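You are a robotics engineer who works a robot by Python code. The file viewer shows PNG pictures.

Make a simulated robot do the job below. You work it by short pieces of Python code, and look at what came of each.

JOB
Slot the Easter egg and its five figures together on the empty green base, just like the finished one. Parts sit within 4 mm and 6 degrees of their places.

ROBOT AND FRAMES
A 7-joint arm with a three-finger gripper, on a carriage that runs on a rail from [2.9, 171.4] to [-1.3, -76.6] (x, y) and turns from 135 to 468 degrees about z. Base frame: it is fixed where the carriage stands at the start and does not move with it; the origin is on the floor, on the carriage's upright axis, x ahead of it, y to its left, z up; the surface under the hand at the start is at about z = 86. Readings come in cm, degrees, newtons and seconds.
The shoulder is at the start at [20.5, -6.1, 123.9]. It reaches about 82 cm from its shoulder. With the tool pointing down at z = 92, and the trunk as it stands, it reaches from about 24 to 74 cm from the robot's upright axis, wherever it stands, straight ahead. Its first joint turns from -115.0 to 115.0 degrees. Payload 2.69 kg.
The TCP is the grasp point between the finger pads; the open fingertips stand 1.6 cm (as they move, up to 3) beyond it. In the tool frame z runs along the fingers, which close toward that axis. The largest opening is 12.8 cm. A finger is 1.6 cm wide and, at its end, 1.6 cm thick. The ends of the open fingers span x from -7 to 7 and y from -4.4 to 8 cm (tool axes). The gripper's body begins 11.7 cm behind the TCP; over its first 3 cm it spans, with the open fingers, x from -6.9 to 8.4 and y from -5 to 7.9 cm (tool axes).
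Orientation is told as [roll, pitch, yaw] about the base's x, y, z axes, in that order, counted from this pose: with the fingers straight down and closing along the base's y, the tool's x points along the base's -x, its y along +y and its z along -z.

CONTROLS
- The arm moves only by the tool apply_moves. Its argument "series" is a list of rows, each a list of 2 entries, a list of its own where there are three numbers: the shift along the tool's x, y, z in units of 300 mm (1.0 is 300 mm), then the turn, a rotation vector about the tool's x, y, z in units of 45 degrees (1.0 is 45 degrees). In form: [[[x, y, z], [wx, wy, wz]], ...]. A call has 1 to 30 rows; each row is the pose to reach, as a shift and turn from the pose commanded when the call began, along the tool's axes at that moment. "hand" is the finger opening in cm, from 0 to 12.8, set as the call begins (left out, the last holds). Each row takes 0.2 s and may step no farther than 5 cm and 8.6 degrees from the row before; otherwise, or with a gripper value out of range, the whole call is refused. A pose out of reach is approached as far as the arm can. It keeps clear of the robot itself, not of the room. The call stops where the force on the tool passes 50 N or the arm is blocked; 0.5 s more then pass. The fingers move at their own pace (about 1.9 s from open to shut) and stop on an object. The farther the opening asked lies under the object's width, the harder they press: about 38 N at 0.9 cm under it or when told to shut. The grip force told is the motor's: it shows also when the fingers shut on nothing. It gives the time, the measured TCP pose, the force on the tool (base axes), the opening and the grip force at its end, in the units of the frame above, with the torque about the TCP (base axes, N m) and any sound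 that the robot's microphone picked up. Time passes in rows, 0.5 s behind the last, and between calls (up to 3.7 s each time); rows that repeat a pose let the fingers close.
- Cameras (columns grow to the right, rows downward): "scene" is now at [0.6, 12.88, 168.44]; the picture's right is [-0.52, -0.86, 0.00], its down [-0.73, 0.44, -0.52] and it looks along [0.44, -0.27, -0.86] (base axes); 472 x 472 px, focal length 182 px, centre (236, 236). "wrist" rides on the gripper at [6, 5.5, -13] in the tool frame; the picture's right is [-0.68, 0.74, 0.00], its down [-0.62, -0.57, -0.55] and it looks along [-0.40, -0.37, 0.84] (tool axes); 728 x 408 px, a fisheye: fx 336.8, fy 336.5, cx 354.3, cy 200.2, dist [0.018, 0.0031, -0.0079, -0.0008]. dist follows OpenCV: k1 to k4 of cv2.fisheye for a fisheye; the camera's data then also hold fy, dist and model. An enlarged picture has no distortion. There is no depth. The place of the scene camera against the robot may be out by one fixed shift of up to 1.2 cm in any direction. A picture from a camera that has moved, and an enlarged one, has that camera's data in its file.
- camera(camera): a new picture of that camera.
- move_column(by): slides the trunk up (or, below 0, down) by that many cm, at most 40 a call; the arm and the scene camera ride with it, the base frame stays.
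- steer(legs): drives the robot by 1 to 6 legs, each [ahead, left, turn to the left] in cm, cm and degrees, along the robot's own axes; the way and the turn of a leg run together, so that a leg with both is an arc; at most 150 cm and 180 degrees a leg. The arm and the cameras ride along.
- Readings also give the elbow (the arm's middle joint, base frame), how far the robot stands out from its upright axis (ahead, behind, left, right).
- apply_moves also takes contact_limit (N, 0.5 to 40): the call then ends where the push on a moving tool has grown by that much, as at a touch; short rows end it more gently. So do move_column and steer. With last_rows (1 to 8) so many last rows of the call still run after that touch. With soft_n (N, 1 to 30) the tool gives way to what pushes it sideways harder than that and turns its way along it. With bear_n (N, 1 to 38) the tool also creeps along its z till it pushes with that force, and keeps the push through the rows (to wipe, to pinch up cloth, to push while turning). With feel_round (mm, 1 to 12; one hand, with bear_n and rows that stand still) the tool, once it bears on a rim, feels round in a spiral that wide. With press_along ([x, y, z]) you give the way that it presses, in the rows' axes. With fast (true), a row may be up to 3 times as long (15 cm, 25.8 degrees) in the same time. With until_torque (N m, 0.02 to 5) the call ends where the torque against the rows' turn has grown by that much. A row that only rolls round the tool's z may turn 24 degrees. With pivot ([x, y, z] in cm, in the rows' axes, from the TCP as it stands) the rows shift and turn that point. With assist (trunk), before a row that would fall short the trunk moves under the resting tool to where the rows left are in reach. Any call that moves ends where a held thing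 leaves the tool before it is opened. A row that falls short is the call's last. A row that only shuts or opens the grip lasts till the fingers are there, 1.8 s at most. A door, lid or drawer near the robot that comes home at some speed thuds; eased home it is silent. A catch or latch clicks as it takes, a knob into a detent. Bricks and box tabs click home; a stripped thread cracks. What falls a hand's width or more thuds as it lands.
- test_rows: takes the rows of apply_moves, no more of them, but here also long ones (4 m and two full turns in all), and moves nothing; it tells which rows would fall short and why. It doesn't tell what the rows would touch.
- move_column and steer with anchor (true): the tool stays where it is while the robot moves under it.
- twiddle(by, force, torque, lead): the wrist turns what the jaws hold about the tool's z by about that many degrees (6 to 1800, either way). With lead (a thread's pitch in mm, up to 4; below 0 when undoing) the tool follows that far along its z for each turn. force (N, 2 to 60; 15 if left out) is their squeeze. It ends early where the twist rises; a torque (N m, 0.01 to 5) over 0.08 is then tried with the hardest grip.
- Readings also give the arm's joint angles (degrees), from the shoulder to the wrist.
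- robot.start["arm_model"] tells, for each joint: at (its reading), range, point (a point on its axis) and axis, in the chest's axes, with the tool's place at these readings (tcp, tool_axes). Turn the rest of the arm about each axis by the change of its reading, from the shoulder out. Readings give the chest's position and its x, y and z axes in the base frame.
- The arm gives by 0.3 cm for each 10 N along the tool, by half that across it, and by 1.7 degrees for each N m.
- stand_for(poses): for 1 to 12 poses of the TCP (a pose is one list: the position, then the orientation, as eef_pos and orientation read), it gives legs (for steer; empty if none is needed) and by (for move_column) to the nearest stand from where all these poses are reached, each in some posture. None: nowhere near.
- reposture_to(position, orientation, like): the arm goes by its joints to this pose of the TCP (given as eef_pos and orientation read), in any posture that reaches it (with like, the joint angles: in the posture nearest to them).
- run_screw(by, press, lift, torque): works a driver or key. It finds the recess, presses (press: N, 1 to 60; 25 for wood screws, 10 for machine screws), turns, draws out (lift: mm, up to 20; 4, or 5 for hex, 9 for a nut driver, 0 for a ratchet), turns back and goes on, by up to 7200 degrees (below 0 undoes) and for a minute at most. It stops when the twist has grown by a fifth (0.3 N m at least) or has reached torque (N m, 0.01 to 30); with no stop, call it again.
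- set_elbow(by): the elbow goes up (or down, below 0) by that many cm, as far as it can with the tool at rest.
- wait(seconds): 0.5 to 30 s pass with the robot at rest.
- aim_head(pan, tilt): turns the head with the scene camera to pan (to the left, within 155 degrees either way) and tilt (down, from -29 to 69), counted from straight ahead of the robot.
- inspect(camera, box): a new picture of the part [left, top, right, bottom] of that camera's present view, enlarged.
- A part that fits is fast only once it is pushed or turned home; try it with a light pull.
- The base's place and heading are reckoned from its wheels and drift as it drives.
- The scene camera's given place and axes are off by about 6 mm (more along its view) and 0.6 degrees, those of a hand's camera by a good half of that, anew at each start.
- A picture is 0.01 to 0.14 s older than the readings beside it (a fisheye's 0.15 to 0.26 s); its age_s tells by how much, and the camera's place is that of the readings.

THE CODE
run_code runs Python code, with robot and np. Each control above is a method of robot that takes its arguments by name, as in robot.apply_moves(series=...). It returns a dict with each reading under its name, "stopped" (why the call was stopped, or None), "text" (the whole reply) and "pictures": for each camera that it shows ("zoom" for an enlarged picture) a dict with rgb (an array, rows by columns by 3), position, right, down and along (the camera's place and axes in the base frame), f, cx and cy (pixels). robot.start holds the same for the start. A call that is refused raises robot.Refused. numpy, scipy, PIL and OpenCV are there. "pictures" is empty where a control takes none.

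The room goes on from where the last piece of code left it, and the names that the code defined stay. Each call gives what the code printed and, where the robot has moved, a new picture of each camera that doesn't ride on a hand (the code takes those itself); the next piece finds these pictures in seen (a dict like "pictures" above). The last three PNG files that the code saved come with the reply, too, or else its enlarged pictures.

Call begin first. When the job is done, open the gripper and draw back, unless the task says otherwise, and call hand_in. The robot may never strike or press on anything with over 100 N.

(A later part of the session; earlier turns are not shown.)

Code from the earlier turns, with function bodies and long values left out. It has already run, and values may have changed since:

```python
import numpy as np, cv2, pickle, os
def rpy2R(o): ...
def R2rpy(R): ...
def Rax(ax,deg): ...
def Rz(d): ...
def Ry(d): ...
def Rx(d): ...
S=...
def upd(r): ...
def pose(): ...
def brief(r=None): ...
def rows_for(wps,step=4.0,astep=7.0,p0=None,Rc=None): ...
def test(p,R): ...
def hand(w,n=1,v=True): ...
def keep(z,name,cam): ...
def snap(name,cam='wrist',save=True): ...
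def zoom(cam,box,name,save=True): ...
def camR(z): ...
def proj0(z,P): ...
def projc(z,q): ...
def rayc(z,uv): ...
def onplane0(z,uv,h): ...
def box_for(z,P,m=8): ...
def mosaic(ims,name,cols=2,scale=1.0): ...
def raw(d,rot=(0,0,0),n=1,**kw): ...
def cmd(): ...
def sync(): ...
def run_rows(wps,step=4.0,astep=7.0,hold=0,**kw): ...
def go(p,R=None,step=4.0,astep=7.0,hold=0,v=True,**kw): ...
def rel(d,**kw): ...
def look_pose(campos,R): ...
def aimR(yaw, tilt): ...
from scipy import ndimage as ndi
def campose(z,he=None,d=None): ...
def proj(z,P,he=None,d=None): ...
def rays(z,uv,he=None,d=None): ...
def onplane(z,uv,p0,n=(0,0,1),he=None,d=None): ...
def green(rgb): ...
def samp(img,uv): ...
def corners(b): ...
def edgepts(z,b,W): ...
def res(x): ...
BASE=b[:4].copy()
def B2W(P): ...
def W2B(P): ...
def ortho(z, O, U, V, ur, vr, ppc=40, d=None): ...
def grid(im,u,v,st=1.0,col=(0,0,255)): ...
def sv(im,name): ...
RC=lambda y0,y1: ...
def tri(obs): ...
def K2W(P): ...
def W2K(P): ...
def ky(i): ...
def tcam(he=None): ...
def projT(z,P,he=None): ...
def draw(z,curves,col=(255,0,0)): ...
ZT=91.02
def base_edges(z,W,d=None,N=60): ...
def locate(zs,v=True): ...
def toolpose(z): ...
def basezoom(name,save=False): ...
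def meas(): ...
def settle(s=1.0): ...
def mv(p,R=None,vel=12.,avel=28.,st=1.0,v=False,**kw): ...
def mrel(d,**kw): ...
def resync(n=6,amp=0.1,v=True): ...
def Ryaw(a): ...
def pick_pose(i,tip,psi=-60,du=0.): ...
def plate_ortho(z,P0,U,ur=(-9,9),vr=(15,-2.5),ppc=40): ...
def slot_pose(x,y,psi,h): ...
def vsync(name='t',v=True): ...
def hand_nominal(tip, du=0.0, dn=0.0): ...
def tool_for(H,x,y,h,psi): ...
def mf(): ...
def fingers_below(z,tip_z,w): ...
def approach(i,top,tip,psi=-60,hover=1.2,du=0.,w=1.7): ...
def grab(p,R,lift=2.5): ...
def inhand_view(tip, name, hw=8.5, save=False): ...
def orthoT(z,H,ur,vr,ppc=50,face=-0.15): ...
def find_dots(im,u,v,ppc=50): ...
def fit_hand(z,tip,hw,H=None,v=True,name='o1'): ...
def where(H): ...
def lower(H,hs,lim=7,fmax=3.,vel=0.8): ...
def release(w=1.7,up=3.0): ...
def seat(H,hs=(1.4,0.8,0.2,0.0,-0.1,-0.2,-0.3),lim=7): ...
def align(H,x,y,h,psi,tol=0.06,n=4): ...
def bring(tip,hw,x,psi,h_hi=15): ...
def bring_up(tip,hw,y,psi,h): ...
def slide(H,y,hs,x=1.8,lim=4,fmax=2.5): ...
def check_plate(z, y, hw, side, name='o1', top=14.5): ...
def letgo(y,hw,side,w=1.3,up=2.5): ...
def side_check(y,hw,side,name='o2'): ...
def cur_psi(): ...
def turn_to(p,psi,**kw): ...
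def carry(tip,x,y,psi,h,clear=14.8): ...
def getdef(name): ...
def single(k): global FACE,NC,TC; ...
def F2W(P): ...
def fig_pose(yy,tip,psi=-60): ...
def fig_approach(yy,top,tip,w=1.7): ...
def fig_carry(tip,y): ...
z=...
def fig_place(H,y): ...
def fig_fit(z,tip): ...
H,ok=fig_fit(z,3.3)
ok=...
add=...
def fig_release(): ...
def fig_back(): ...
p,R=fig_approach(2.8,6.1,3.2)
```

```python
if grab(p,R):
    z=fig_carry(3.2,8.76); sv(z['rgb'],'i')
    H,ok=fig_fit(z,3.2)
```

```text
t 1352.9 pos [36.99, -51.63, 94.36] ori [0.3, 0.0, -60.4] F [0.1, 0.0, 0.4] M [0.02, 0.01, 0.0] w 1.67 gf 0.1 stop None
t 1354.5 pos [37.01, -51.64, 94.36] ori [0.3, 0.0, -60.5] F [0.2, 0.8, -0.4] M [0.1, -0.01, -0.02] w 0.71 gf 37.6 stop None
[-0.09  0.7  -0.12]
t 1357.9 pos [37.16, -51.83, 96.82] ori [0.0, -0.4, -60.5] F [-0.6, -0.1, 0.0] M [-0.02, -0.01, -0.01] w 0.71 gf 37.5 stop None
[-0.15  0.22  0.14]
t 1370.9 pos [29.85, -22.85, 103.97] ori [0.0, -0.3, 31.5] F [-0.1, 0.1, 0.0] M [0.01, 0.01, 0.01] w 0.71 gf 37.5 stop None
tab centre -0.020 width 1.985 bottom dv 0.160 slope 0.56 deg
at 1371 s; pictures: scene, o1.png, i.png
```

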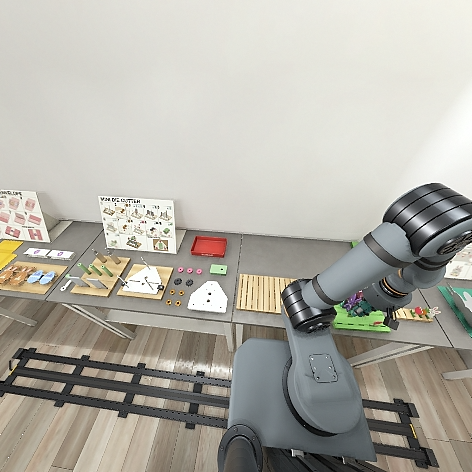

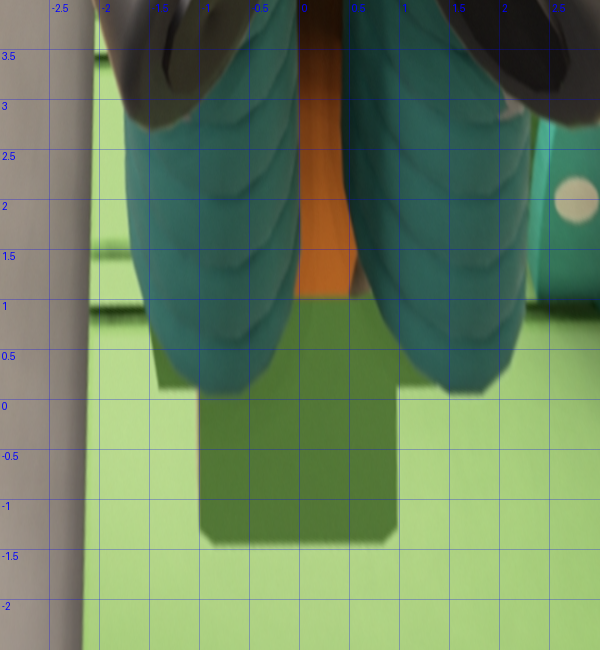

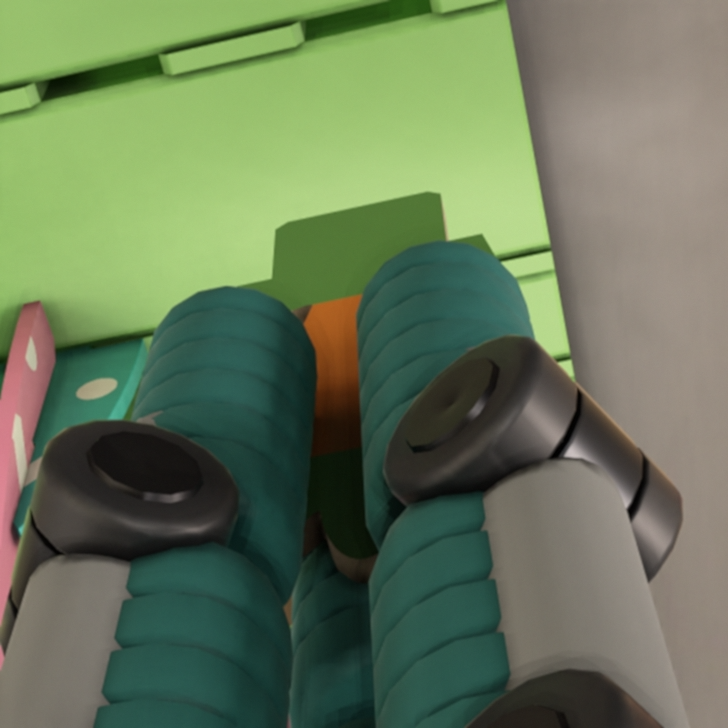

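```python
t=test(*tool_for(H,-9.2,8.76,-0.3,30)); print(t,S['last']['joint angles'])
if ok and 'every row' in t: ok=fig_place(H,8.76); print(ok,S['last']['joint angles'])
```

```text
every row is in reach [-8.7, 80.8, 18.4, 133.1, -7.8, 33.2, -112.6]
locate [ 80   0  47 116] mad 0.012 [-0.057  0.002 -0.089  0.006  0.017 -0.091]
vis err [-0.162 -0.12  -0.049] [ 0.081 -0.29  -0.211]
  at [-9.214  8.671  2.133] tilt [-0.018  0.379  0.107]
  at [-9.137  8.797  2.205] tilt [ 0.026 -0.101  0.092]
  at [-9.177  8.748  2.213] tilt [ 0.025 -0.101  0.09 ]
  h 1.4 [-0.39  0.36 -0.09] [0.01, -0.01, 0.0]
  h 0.8 [0.07 0.2  0.  ] [0.0, 0.03, 0.0]
  h 0.2 [0.06 0.22 0.19] [0.0, 0.03, 0.0]
  h 0.0 [ 0.08 -0.2   1.07] [-0.03, -0.02, -0.02]
  h -0.1 [-0.1  -0.09  2.89] [0.05, -0.02, 0.0]
  ends at [-9.164  8.778  0.03 ] [ 0.027 -0.153  0.095]
True [-11.9, 83.6, 38.9, 133.2, -1.8, 9.3, -106.3]
at 1391 s; pictures: scene, i2.png, i3.png
```

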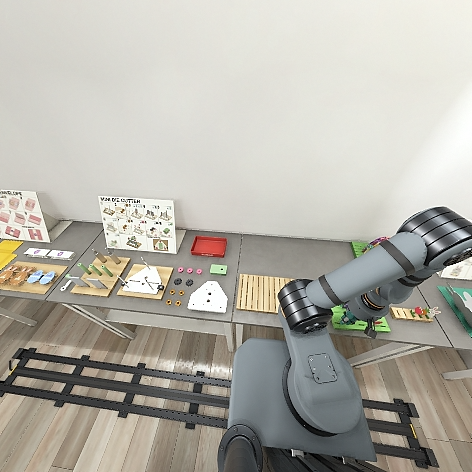

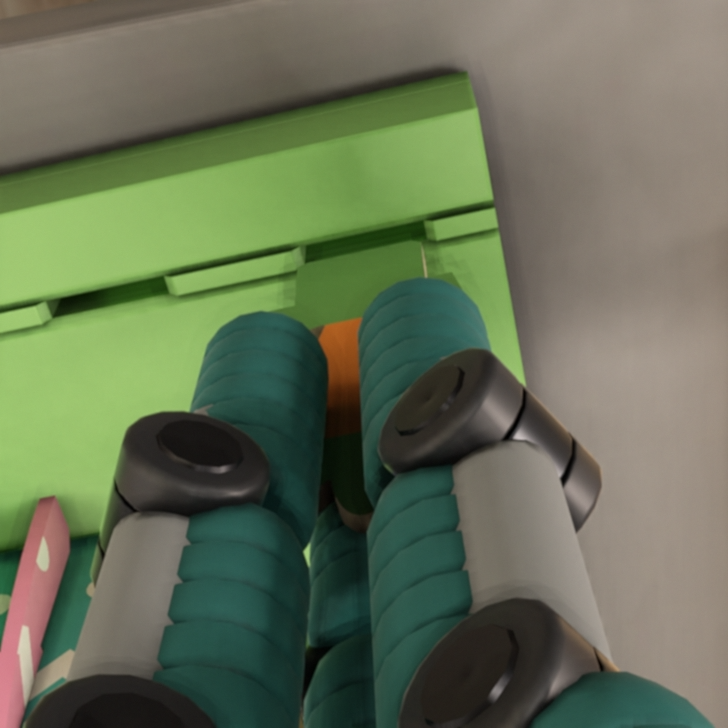

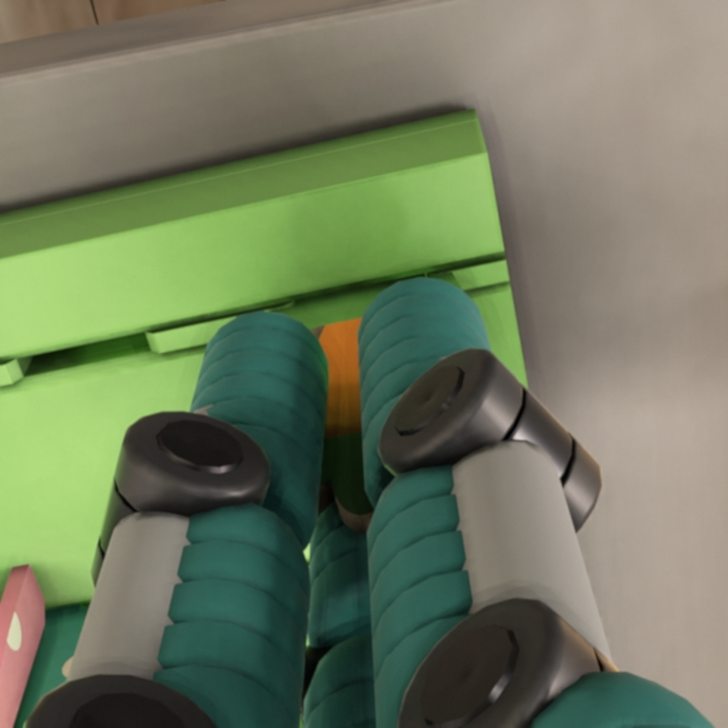

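```python
fig_release(); fig_back()
p,R=fig_approach(0,5.6,3.3)
```

```text
t 1392.2 pos [30.03, -22.7, 94.09] ori [0.1, -0.1, 31.7] F [0.6, 0.8, 0.2] M [0.0, -0.03, -0.01] w 1.54 gf 0.0 stop None
[ 0.   -0.21  0.44]
resync [ 0.044 -0.017  0.07 ] [-0.212 -0.235 -0.03 ] sd [0.081 0.095 0.058]
t 1419.5 pos [37.01, -54.67, 97.82] ori [0.0, 0.3, -60.4] F [0.0, -0.3, 0.3] M [-0.02, -0.01, 0.02] w 1.69 gf 0.0 stop None
[30.1, 39.4, 65.4, 51.3, -21.1, 75.0, -29.9]
at 1419 s; pictures: scene, i4.png, o1.png
```

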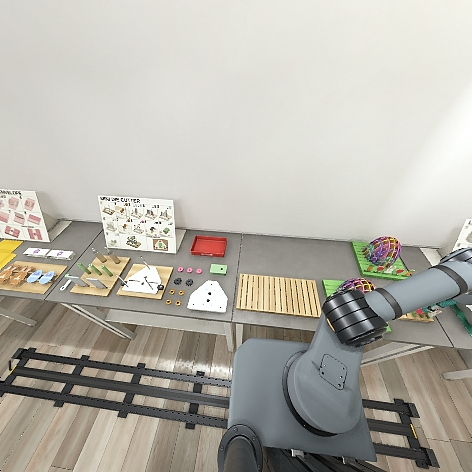

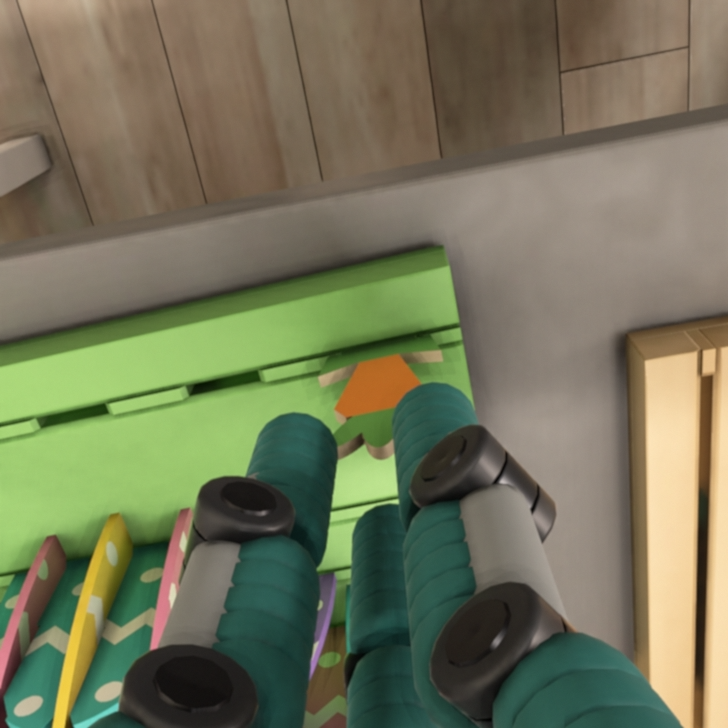

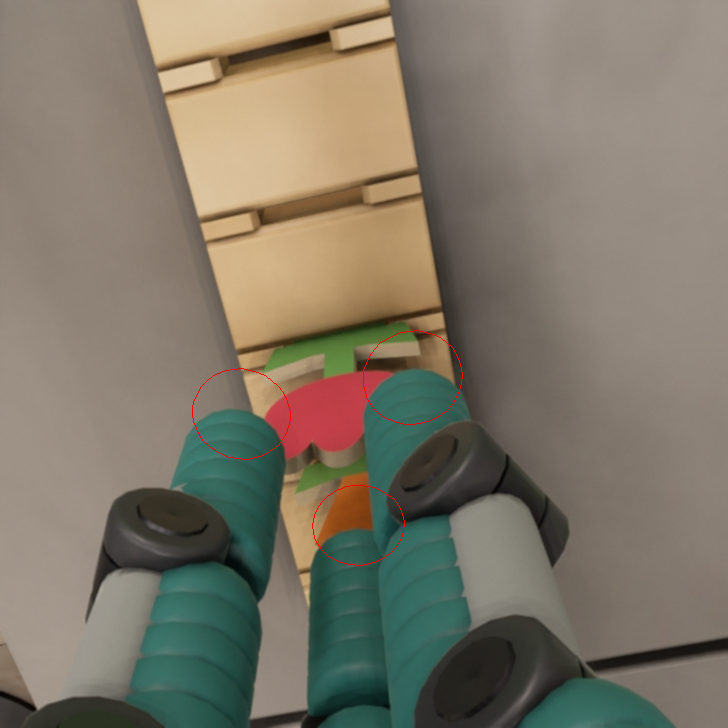

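```python
ok=False
if grab(p,R):
    z=fig_carry(3.3,4.38)
    H,ok=fig_fit(z,3.3)
    if ok: ok=fig_place(H,4.38); print(ok,S['last']['joint angles'])
```

```text
t 1423.6 pos [37.06, -54.54, 94.48] ori [0.0, 0.3, -60.4] F [0.2, 0.4, -0.1] M [0.02, -0.02, -0.04] w 1.69 gf 0.1 stop None
t 1424.9 pos [37.0, -54.51, 94.35] ori [0.1, 0.3, -60.6] F [-0.1, 0.4, 0.2] M [0.02, 0.0, -0.04] w 0.7 gf 37.9 stop None
[0.04 0.56 0.09]
t 1428.4 pos [37.23, -54.57, 96.92] ori [0.0, 0.1, -60.5] F [0.6, -0.7, 0.1] M [-0.05, -0.03, 0.05] w 0.7 gf 37.3 stop None
[-0.35 -0.44  0.28]
t 1440.7 pos [30.15, -27.23, 104.11] ori [0.2, 0.0, 31.7] F [0.0, -1.0, 0.7] M [-0.02, 0.0, 0.02] w 0.81 gf 38.1 stop None
tab centre -0.080 width 1.977 bottom dv 0.305 slope -0.14 deg
locate [100   0 117 118] mad 0.010 [-0.066 -0.011 -0.003 -0.01   0.008 -0.049]
vis err [-0.009 -0.202 -0.019] [ 0.305  0.076 -0.047]
  at [-9.299  4.456  2.217] tilt [-0.     0.285 -0.049]
  at [-9.142  4.399  2.251] tilt [ 0.009  0.312 -0.029]
  h 1.4 [-0.23 -0.36 -0.08] [0.05, 0.01, 0.01]
  h 0.8 [-0.29  0.32 -0.07] [-0.02, 0.03, 0.01]
  h 0.2 [0.06 0.26 0.55] [0.02, -0.01, -0.01]
  h 0.0 [-0.1   0.04  0.93] [0.0, -0.01, 0.02]
  h -0.1 [ 0.15 -0.03  3.01] [0.04, 0.03, 0.0]
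  ends at [-9.153  4.388  0.017] [ 0.001  0.344 -0.029]
True [-4.0, 77.3, 40.1, 128.2, -3.7, 13.1, -107.8]
at 1458 s; pictures: scene, o1.png, i2.png, i3.png
```

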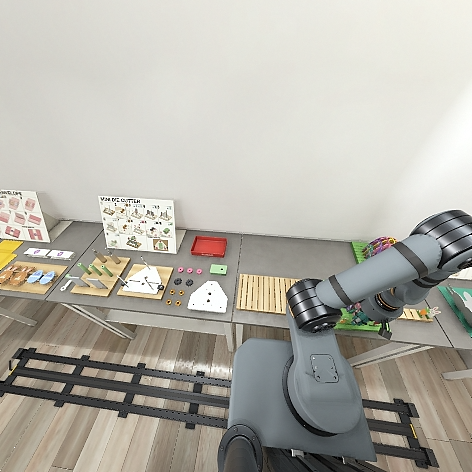

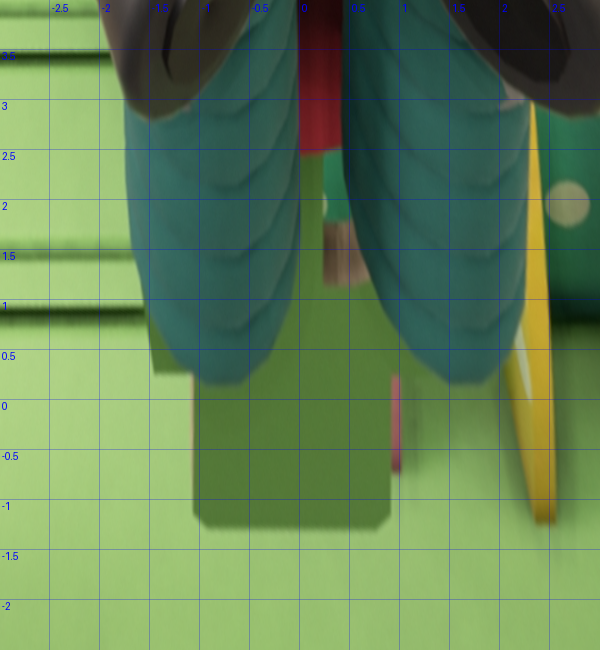

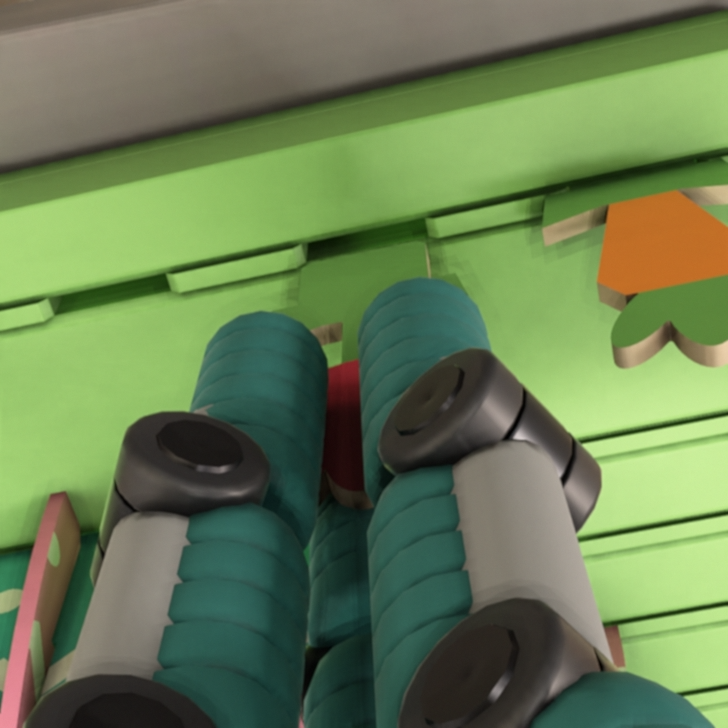

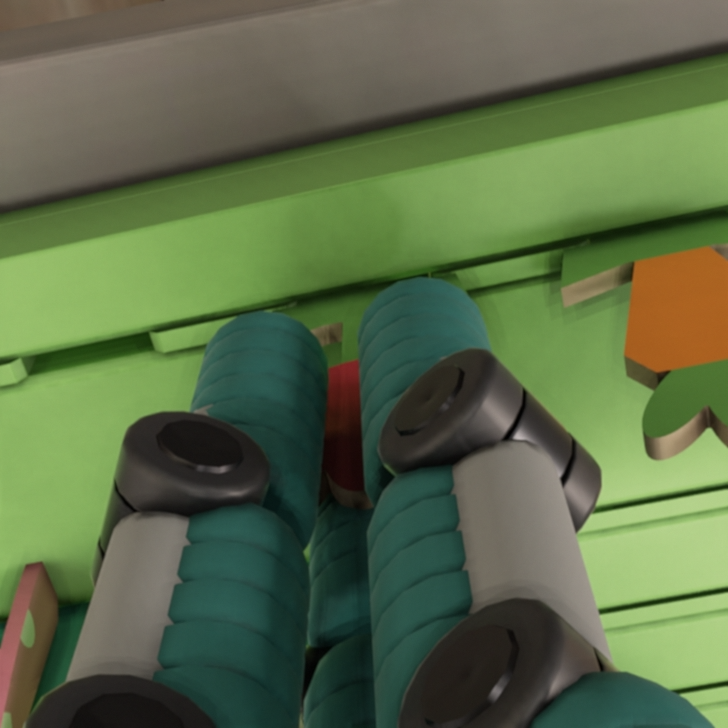

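```python
fig_release(); fig_back()
p,R=fig_approach(-5.6,7.0,3.5)
print(test(p,R),test(p+[0,0,10],R))
```

```text
t 1459.6 pos [30.08, -27.17, 94.1] ori [-0.2, 0.2, 31.7] F [0.1, 0.2, -0.4] M [0.01, 0.0, 0.0] w 1.51 gf 0.1 stop None
[0.15 0.21 0.8 ]
resync [-0.056  0.067  0.037] [-0.016  0.029  0.07 ] sd [0.039 0.059 0.081]
t 1485.5 pos [37.14, -60.16, 99.31] ori [0.0, -0.1, -60.8] F [-0.2, -0.5, -0.5] M [-0.04, -0.03, -0.02] w 1.69 gf 0.0 stop None
[52.7, 12.8, 75.6, 25.6, -28.3, 94.1, -33.0]
every row is in reach every row is in reach
at 1485 s; pictures: scene, i4.png, o1.png
```

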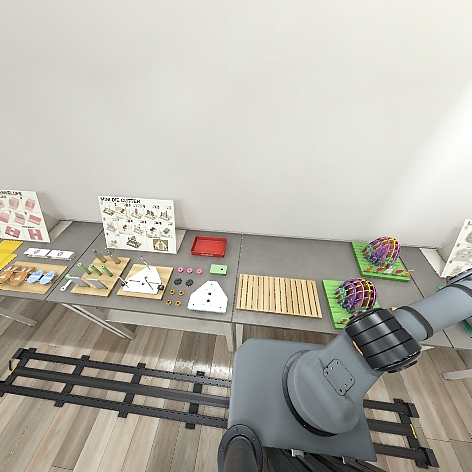

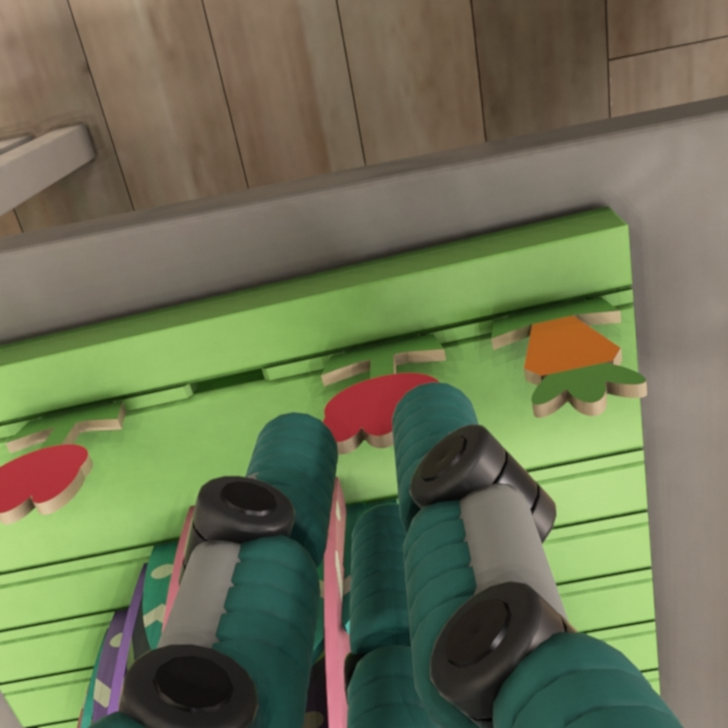

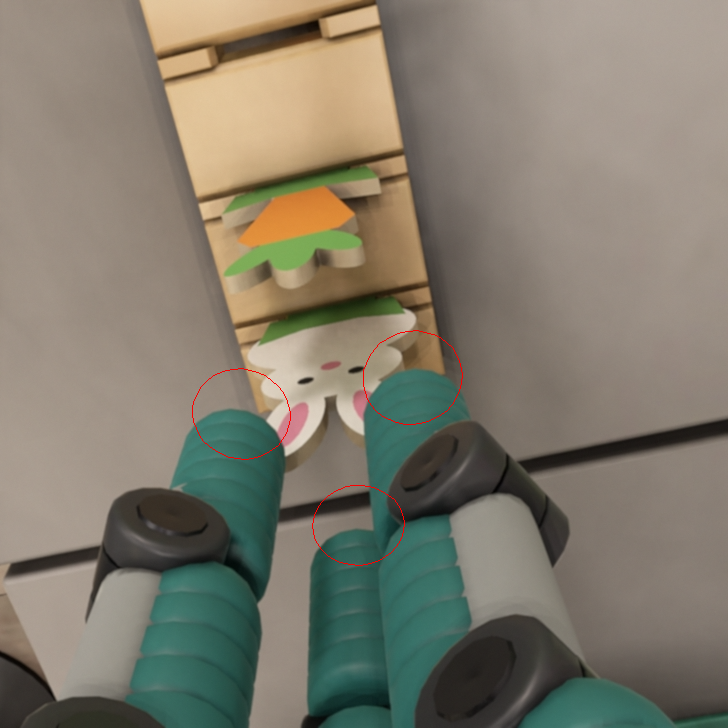

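```python
ok=False
if grab(p,R):
    c=cmd()[0]; mv([c[0],c[1],ZT+12.2],vel=3,st=0.5,v=True)
    mv([35,-52,ZT+13.3],vel=5,st=0)
    z=fig_carry(3.5,0); sv(z['rgb'],'i')
    H,ok=fig_fit(z,3.5)
```

```text
t 1490.8 pos [37.13, -60.09, 94.51] ori [0.1, -0.1, -60.8] F [-0.1, 0.3, 0.4] M [0.04, 0.01, 0.01] w 1.69 gf 0.1 stop None
t 1492.4 pos [37.17, -60.12, 94.49] ori [0.1, 0.1, -60.8] F [-0.4, 1.4, -0.8] M [0.11, -0.04, 0.0] w 0.81 gf 38.1 stop None
[0.24 1.58 0.02]
t 1495.7 pos [37.1, -60.1, 96.85] ori [0.0, -0.1, -60.8] F [0.4, -0.8, 0.1] M [-0.02, 0.02, 0.01] w 0.81 gf 37.6 stop None
[-0.18  0.01 -0.39]
t 1499.5 pos [37.01, -60.18, 103.23] ori [0.0, -0.1, -60.8] F [-0.4, -0.7, 0.0] M [0.0, 0.0, -0.01] w 0.81 gf 38.2 stop None
t 1512.2 pos [30.36, -31.58, 104.26] ori [0.0, -0.2, 31.5] F [-0.4, -0.5, 0.3] M [0.01, 0.03, -0.04] w 0.81 gf 37.6 stop None
tab centre 0.148 width 1.971 bottom dv 0.265 slope 8.01 deg
at 1512 s; pictures: scene, o1.png, i.png
```

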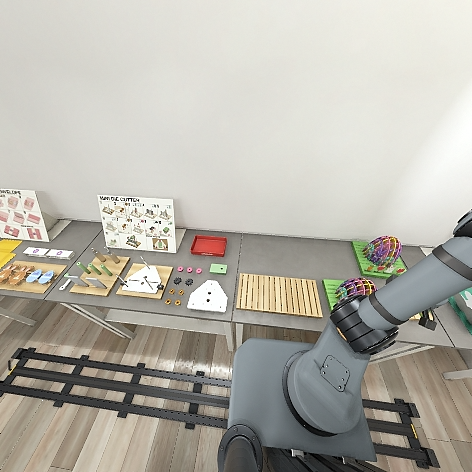

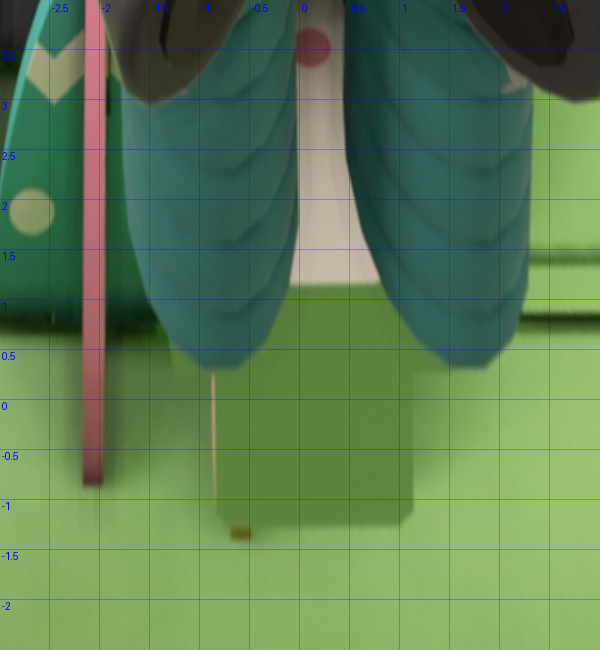

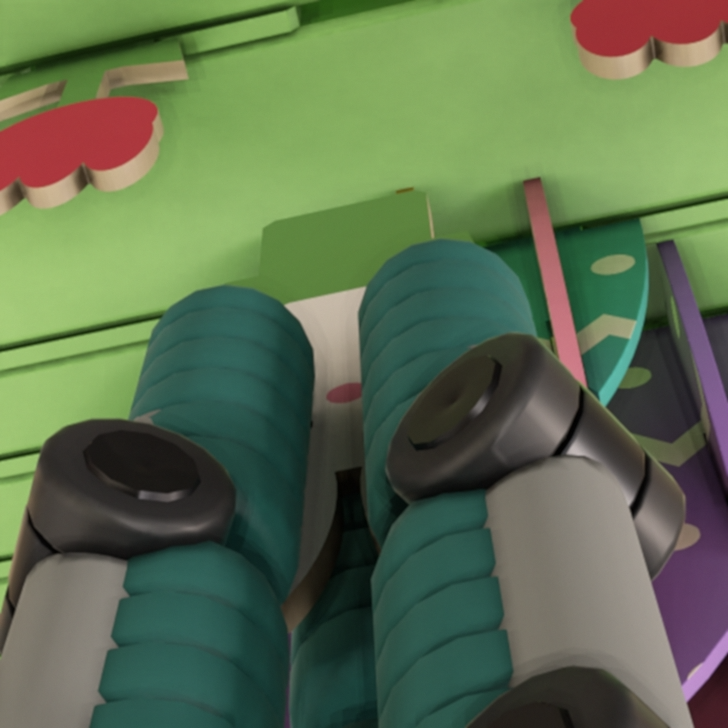

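```python
o,A=hand_nominal(3.5,du=0.16,dn=0.075); H=(o+A[:,2]*0.15,A)
ok=fig_place(H,0); print(ok,S['last']['joint angles'])
```

```text
locate [ 79  16 110 118] mad 0.012 [-0.043 -0.062 -0.129  0.012 -0.019 -0.004]
vis err [ 0.048 -0.12  -0.106] [ 0.139 -0.172 -0.03 ]
  at [-9.143 -0.058  2.248] tilt [-0.141 -0.108 -0.026]
  h 1.4 [0.8  0.26 0.4 ] [-0.02, -0.06, 0.0]
  h 0.8 [0.03 0.16 0.26] [0.01, -0.03, 0.01]
  h 0.2 [ 2.27 -0.34  1.03] [-0.02, -0.16, -0.01]
  ends at [-9.201  0.034  0.177] [ 0.035  0.158 -0.078]
False [35.4, 27.5, 35.0, 140.0, -2.4, 5.6, -94.8]
at 1525 s; pictures: scene, i2.png, i3.png
```

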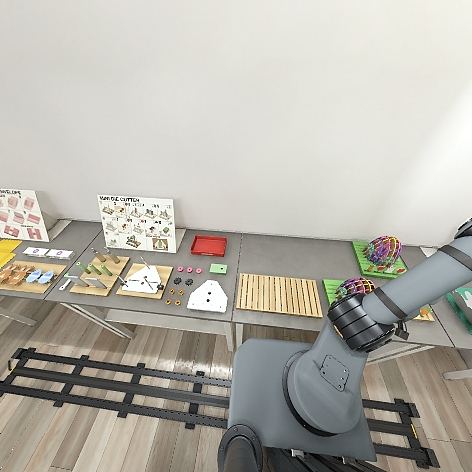

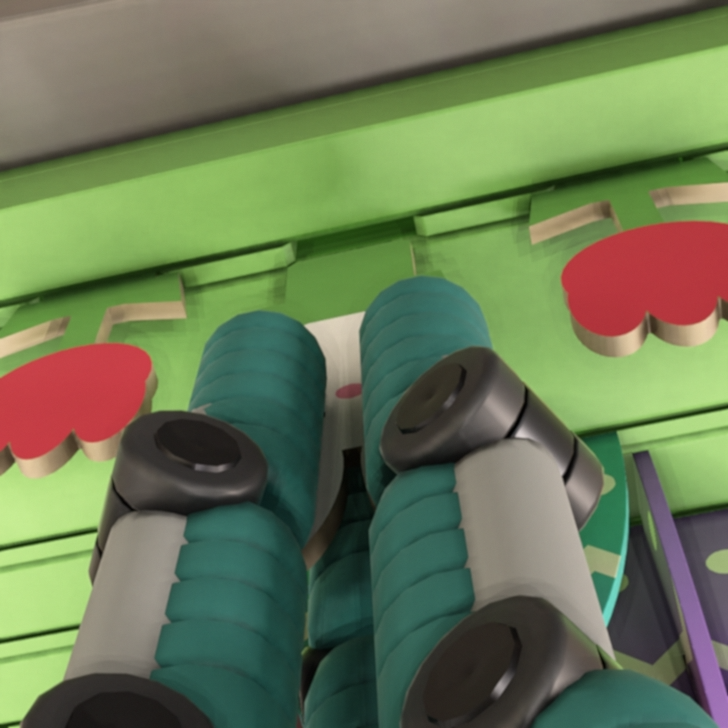

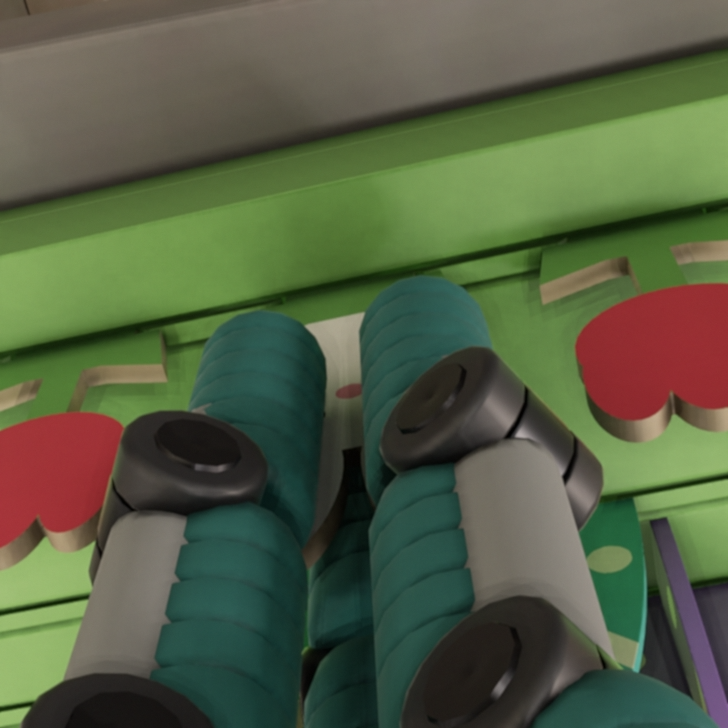

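```python
r=mrel([0.06,0,-0.15],vel=0.8,st=0.6,contact_limit=6); print(mf())
for k in range(3):
    if mf()[2]>2.5: break
    r=mrel([0,0,-0.12],vel=0.8,st=0.6,contact_limit=6); print(mf())
vsync(v=False); P,a=where(H); print(P,a)
if P[2]<0.12:
    fig_release(); fig_back()
    p,R=fig_approach(-2.8,6.1,3.2)
```

```text
[ 0.78 -0.79  0.29]
[ 0.42 -0.6   3.39]
[-9.194  0.028  0.067] [ 0.195  0.006 -0.056]
t 1528.6 pos [30.27, -31.42, 94.34] ori [0.1, 0.2, 31.4] F [0.7, -0.2, 0.4] M [-0.01, 0.0, 0.02] w 1.45 gf 0.0 stop None
[-0.02 -0.07  0.65]
resync [-0.038  0.011  0.055] [ 0.008 -0.014  0.07 ] sd [0.041 0.079 0.075]
t 1554.4 pos [37.1, -57.28, 98.38] ori [0.0, 0.0, -60.9] F [0.9, 0.1, 0.0] M [-0.02, -0.02, -0.01] w 1.71 gf 0.0 stop None
[48.7, 16.9, 64.5, 51.0, -21.3, 76.1, -26.1]
at 1554 s; pictures: scene, i4.png, o1.png
```

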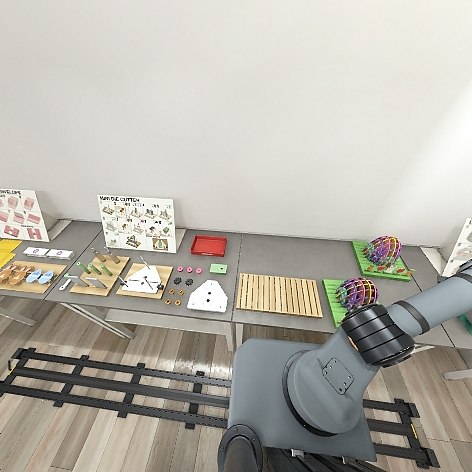

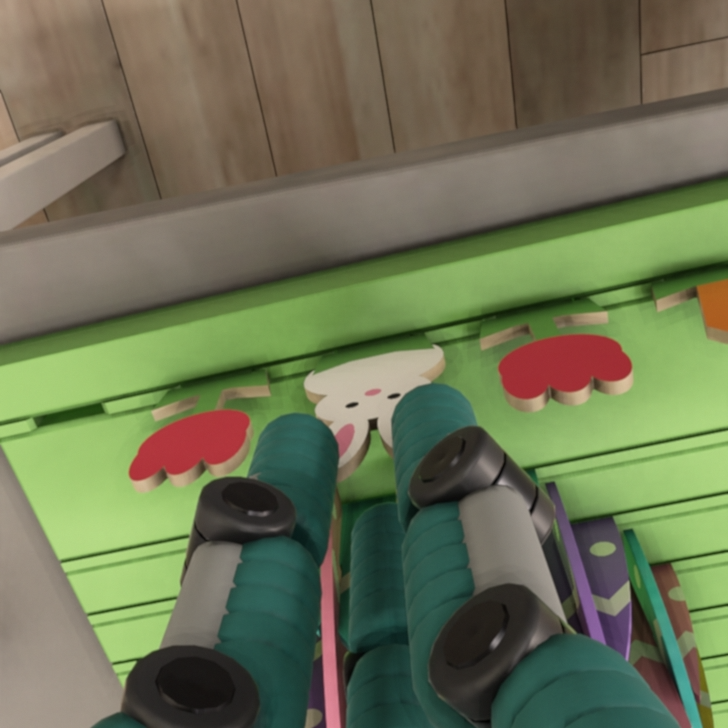

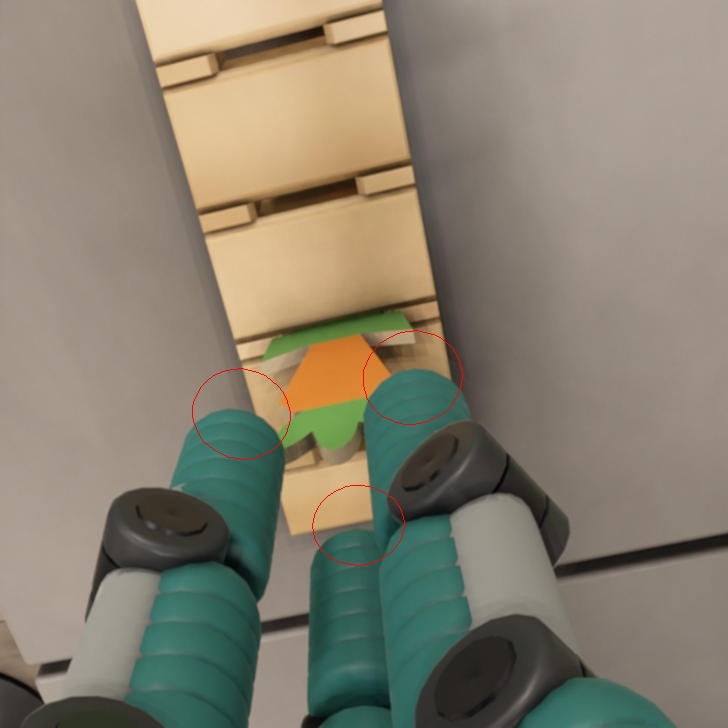

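```python
ok=False
if grab(p,R):
    z=fig_carry(3.2,-8.76)
    H,ok=fig_fit(z,3.2)
    if ok: ok=fig_place(H,-8.76); print(ok,S['last']['joint angles'])
```

```text
t 1559.0 pos [37.16, -57.4, 94.3] ori [0.0, 0.0, -60.9] F [-0.7, 0.6, -0.5] M [-0.04, 0.0, -0.04] w 1.71 gf 0.1 stop None
t 1560.6 pos [37.16, -57.39, 94.3] ori [0.0, 0.0, -60.9] F [0.1, 0.6, 0.4] M [0.01, 0.02, 0.02] w 0.82 gf 37.5 stop None
[-0.04  0.04  0.36]
t 1564.1 pos [37.05, -57.41, 96.75] ori [0.0, 0.0, -60.9] F [-0.8, -0.2, 0.6] M [0.01, 0.0, 0.01] w 0.82 gf 37.8 stop None
[ 0.1  -0.6  -0.39]
t 1574.2 pos [30.57, -40.32, 103.97] ori [0.1, 0.2, 31.3] F [-0.2, -0.1, -0.5] M [-0.01, 0.02, -0.03] w 0.82 gf 38.1 stop None
tab centre 0.120 width 1.988 bottom dv 0.150 slope 0.52 deg
locate [ 27   0  82 116] mad 0.012 [-0.003  0.091 -0.106  0.004  0.034 -0.021]
vis err [ 0.144  0.002 -0.139] [ 0.012  0.25  -0.317]
  at [-9.261 -8.734  2.288] tilt [-0.268  0.073  0.184]
  at [-9.17  -8.814  2.204] tilt [-0.256  0.094  0.194]
  h 1.4 [-0.3  -0.05  0.32] [0.01, -0.01, 0.0]
  h 0.8 [ 0.07  0.   -0.12] [0.02, -0.01, 0.0]
  h 0.2 [ 0.02 -0.26 -0.08] [0.0, -0.04, 0.05]
  h 0.0 [0.03 0.2  0.35] [-0.01, 0.02, -0.01]
  h -0.1 [ 0.22 -0.28  2.86] [0.0, 0.01, 0.0]
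  ends at [-9.177 -8.792  0.013] [-0.298  0.035  0.217]
True [46.7, 18.2, 40.9, 121.7, -4.1, 20.0, -102.6]
at 1591 s; pictures: scene, o1.png, i2.png, i3.png
```

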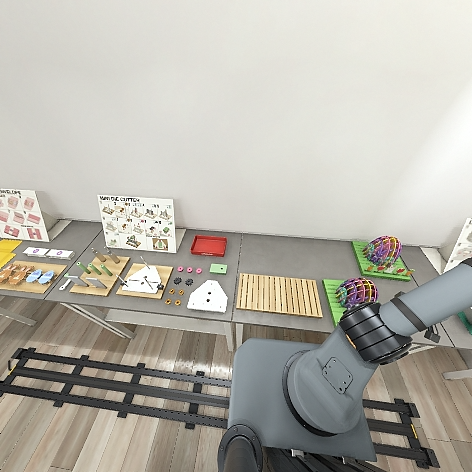

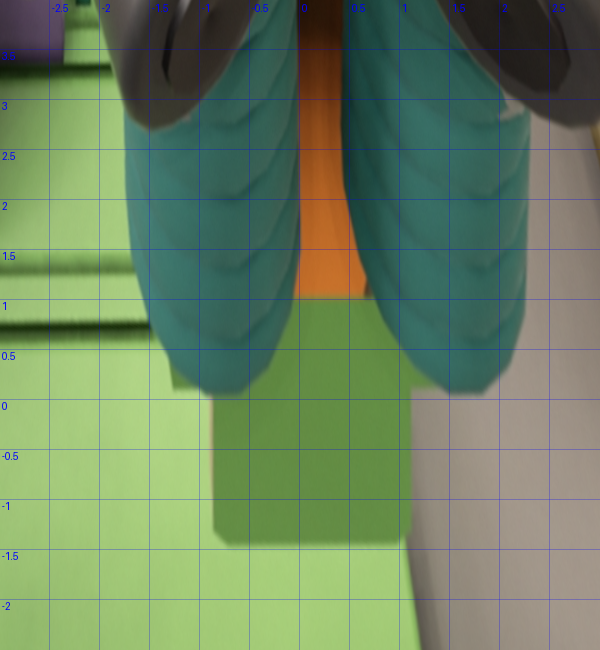

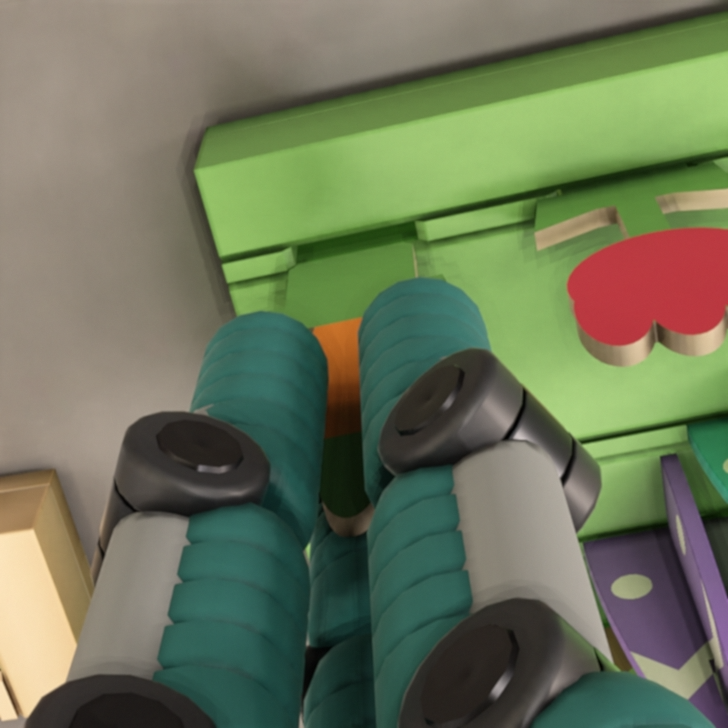

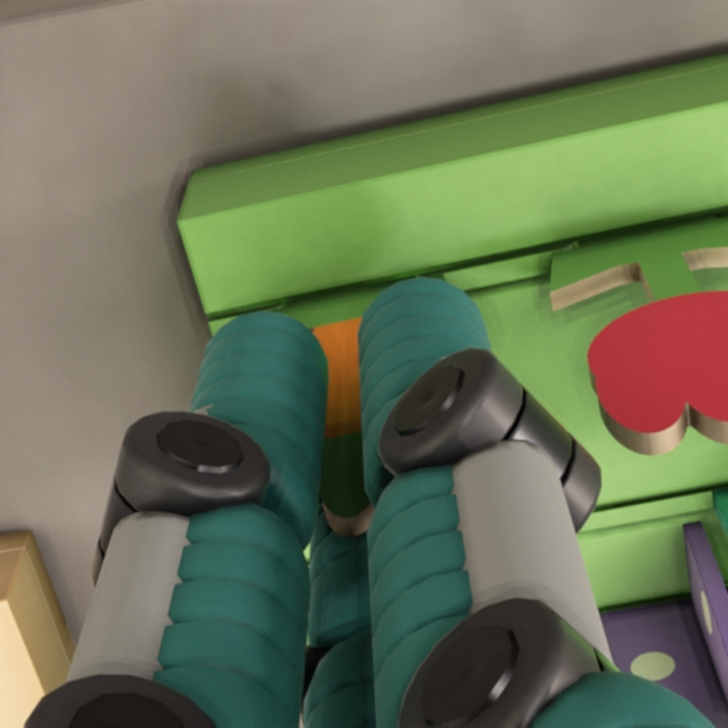

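```python
fig_release()
c=cmd()[0]; mv([c[0],c[1],ZT+19],vel=5,st=0)
R=Ryaw(45+BASE[3]); p=look_pose(B2W([-17,0,0]),R); p[2]=ZT+19; print(p,test(p,R))
mv(p,R,hand=12.8,v=True)
a,z=basezoom('fin0'); locate([a,z])
z2=zoom('wrist',box_for(a,B2W([[-11,-11,-2],[-11,11,-2],[-9,11,7],[-9,-11,7],[2,0,14.5],[11,11,0],[11,-11,0]])),'fin0b'); z2['d']=z['d']
Rb=Rz(BASE[3])
z3=zoom('wrist',box_for(a,B2W([[-9.3,-11,-1],[-9.3,11,-1],[-9.3,11,7.5],[-9.3,-11,7.5]])),'fin0c',False); z3['d']=z['d']
im,u,v=ortho(z3,B2W([-9.35,0,0]),Rb[:,1],[0,0,1],(11,-11),(8,-1),50); i1=grid(im,u,v)
im,u,v=ortho(z2,B2W([-4.65,0,0]),Rb[:,1],[0,0,1],(11,-11),(9,-1),50); i2=grid(im,u,v)
mosaic([i1,i2],'o1',1)
for k in range(3):
    im,u,v=ortho(z2,B2W([-4.65+2.1*k,0,0]),Rb[:,1],[0,0,1],(-8,8),(13,-1),50); D=find_dots(im,u,v); print(k,D[:,:2].round(2).tolist())
R=aimR(45+BASE[3],25); p=look_pose(B2W([1.8,0,43]),R); print(test(p,R)); mv(p,R)
a,z=basezoom('fin1',True); locate([a,z])
```

```text
t 1592.6 pos [30.51, -40.21, 94.15] ori [-0.2, -0.3, 31.8] F [0.0, 0.7, -0.4] M [0.04, -0.02, 0.01] w 1.49 gf 0.1 stop None
[ 0.   -0.12  0.39]
[ 30.815 -31.256 110.02 ] every row is in reach
t 1604.3 pos [31.0, -31.26, 109.86] ori [-0.4, 0.1, 46.3] F [0.8, 0.0, -0.5] M [0.0, -0.02, -0.02] w 12.76 gf 0.0 stop None
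locate [112  36 106  67] mad 0.007 [-0.098  0.018 -0.147  0.001 -0.051 -0.07 ]
0 [[-4.54, 6.43], [-1.05, 1.59], [1.05, 1.58], [3.21, 1.6]]
1 [[1.04, 9.99], [-1.06, 9.96], [-1.1, 6.58], [1.01, 6.57], [3.16, 6.6], [-3.21, 6.57], [5.27, 1.59], [-5.32, 1.58]]
2 [[-1.07, 10.01], [1.02, 10.01], [3.18, 10.03], [-3.19, 10.02], [5.31, 6.56], [-1.28, 2.49], [1.14, 2.48]]
every row is in reach
locate [117 120 119  51] mad 0.011 [ 0.011 -0.003  0.001 -0.014 -0.036 -0.037]
at 1607 s; pictures: scene, fin0b.png, o1.png, fin1z.png
```

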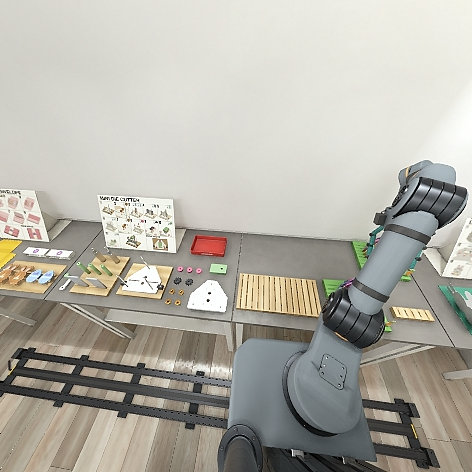

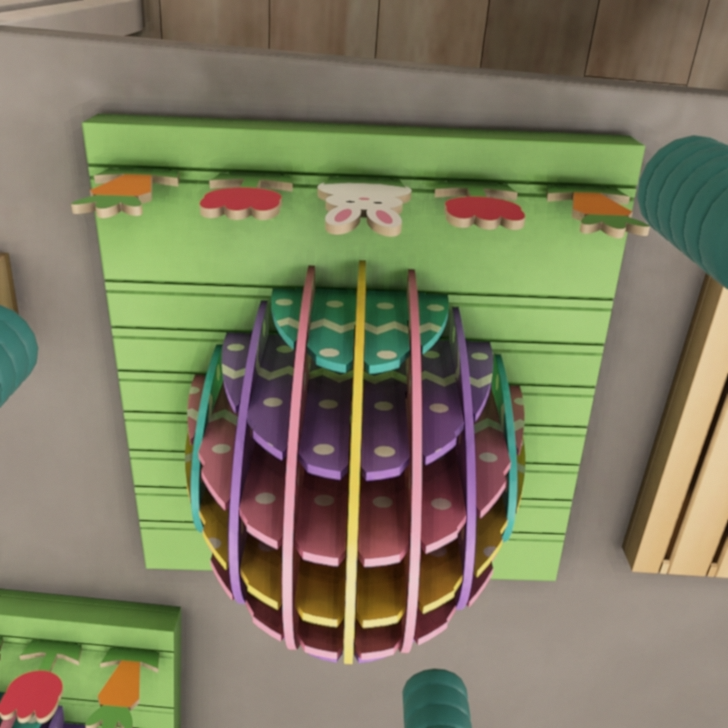

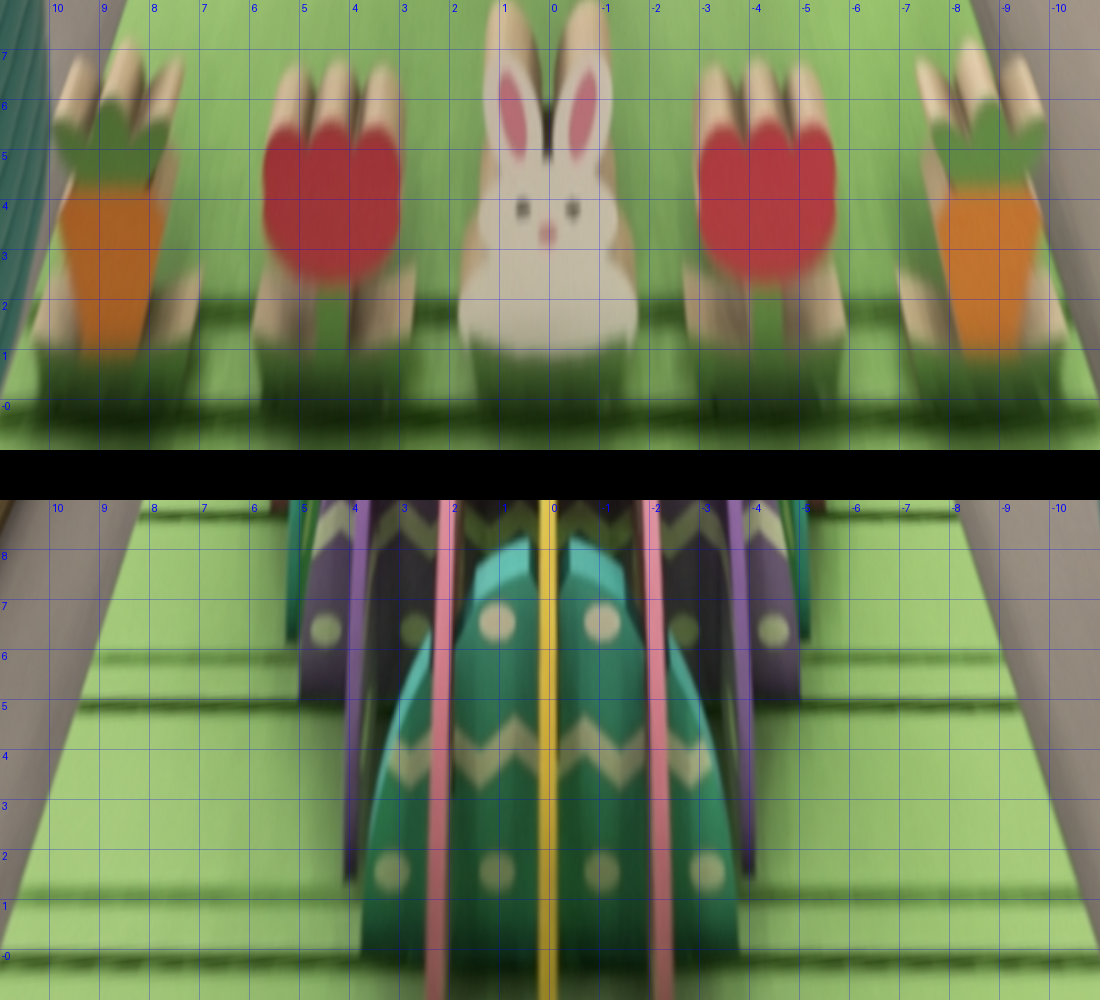

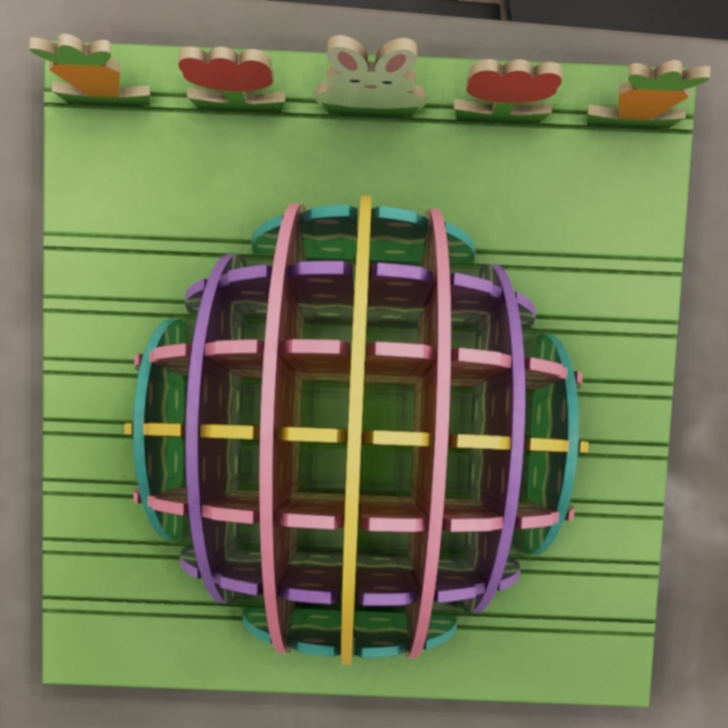

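```python
mv([40,-20,122],Ryaw(0),st=0); mv([42,8,122],Ryaw(0),v=True)
upd(robot.aim_head(pan=-38,tilt=55))
a=snap('end',cam='scene',save=False)
uv=proj0(a,[[28,-19,86],[28,-64,86],[77,-64,100],[77,-40,104],[51,-19,88]]); lo=uv.min(0)-5; hi=uv.max(0)+5
zoom('scene',[lo[0],lo[1],hi[0],hi[1]],'endz')
```

```text
t 1615.2 pos [42.17, 8.15, 121.86] ori [0.0, 0.1, -0.3] F [0.0, 0.3, 0.9] M [-0.02, -0.04, 0.04] w 12.76 gf 0.1 stop None
at 1617 s; pictures: scene, endz.png
```

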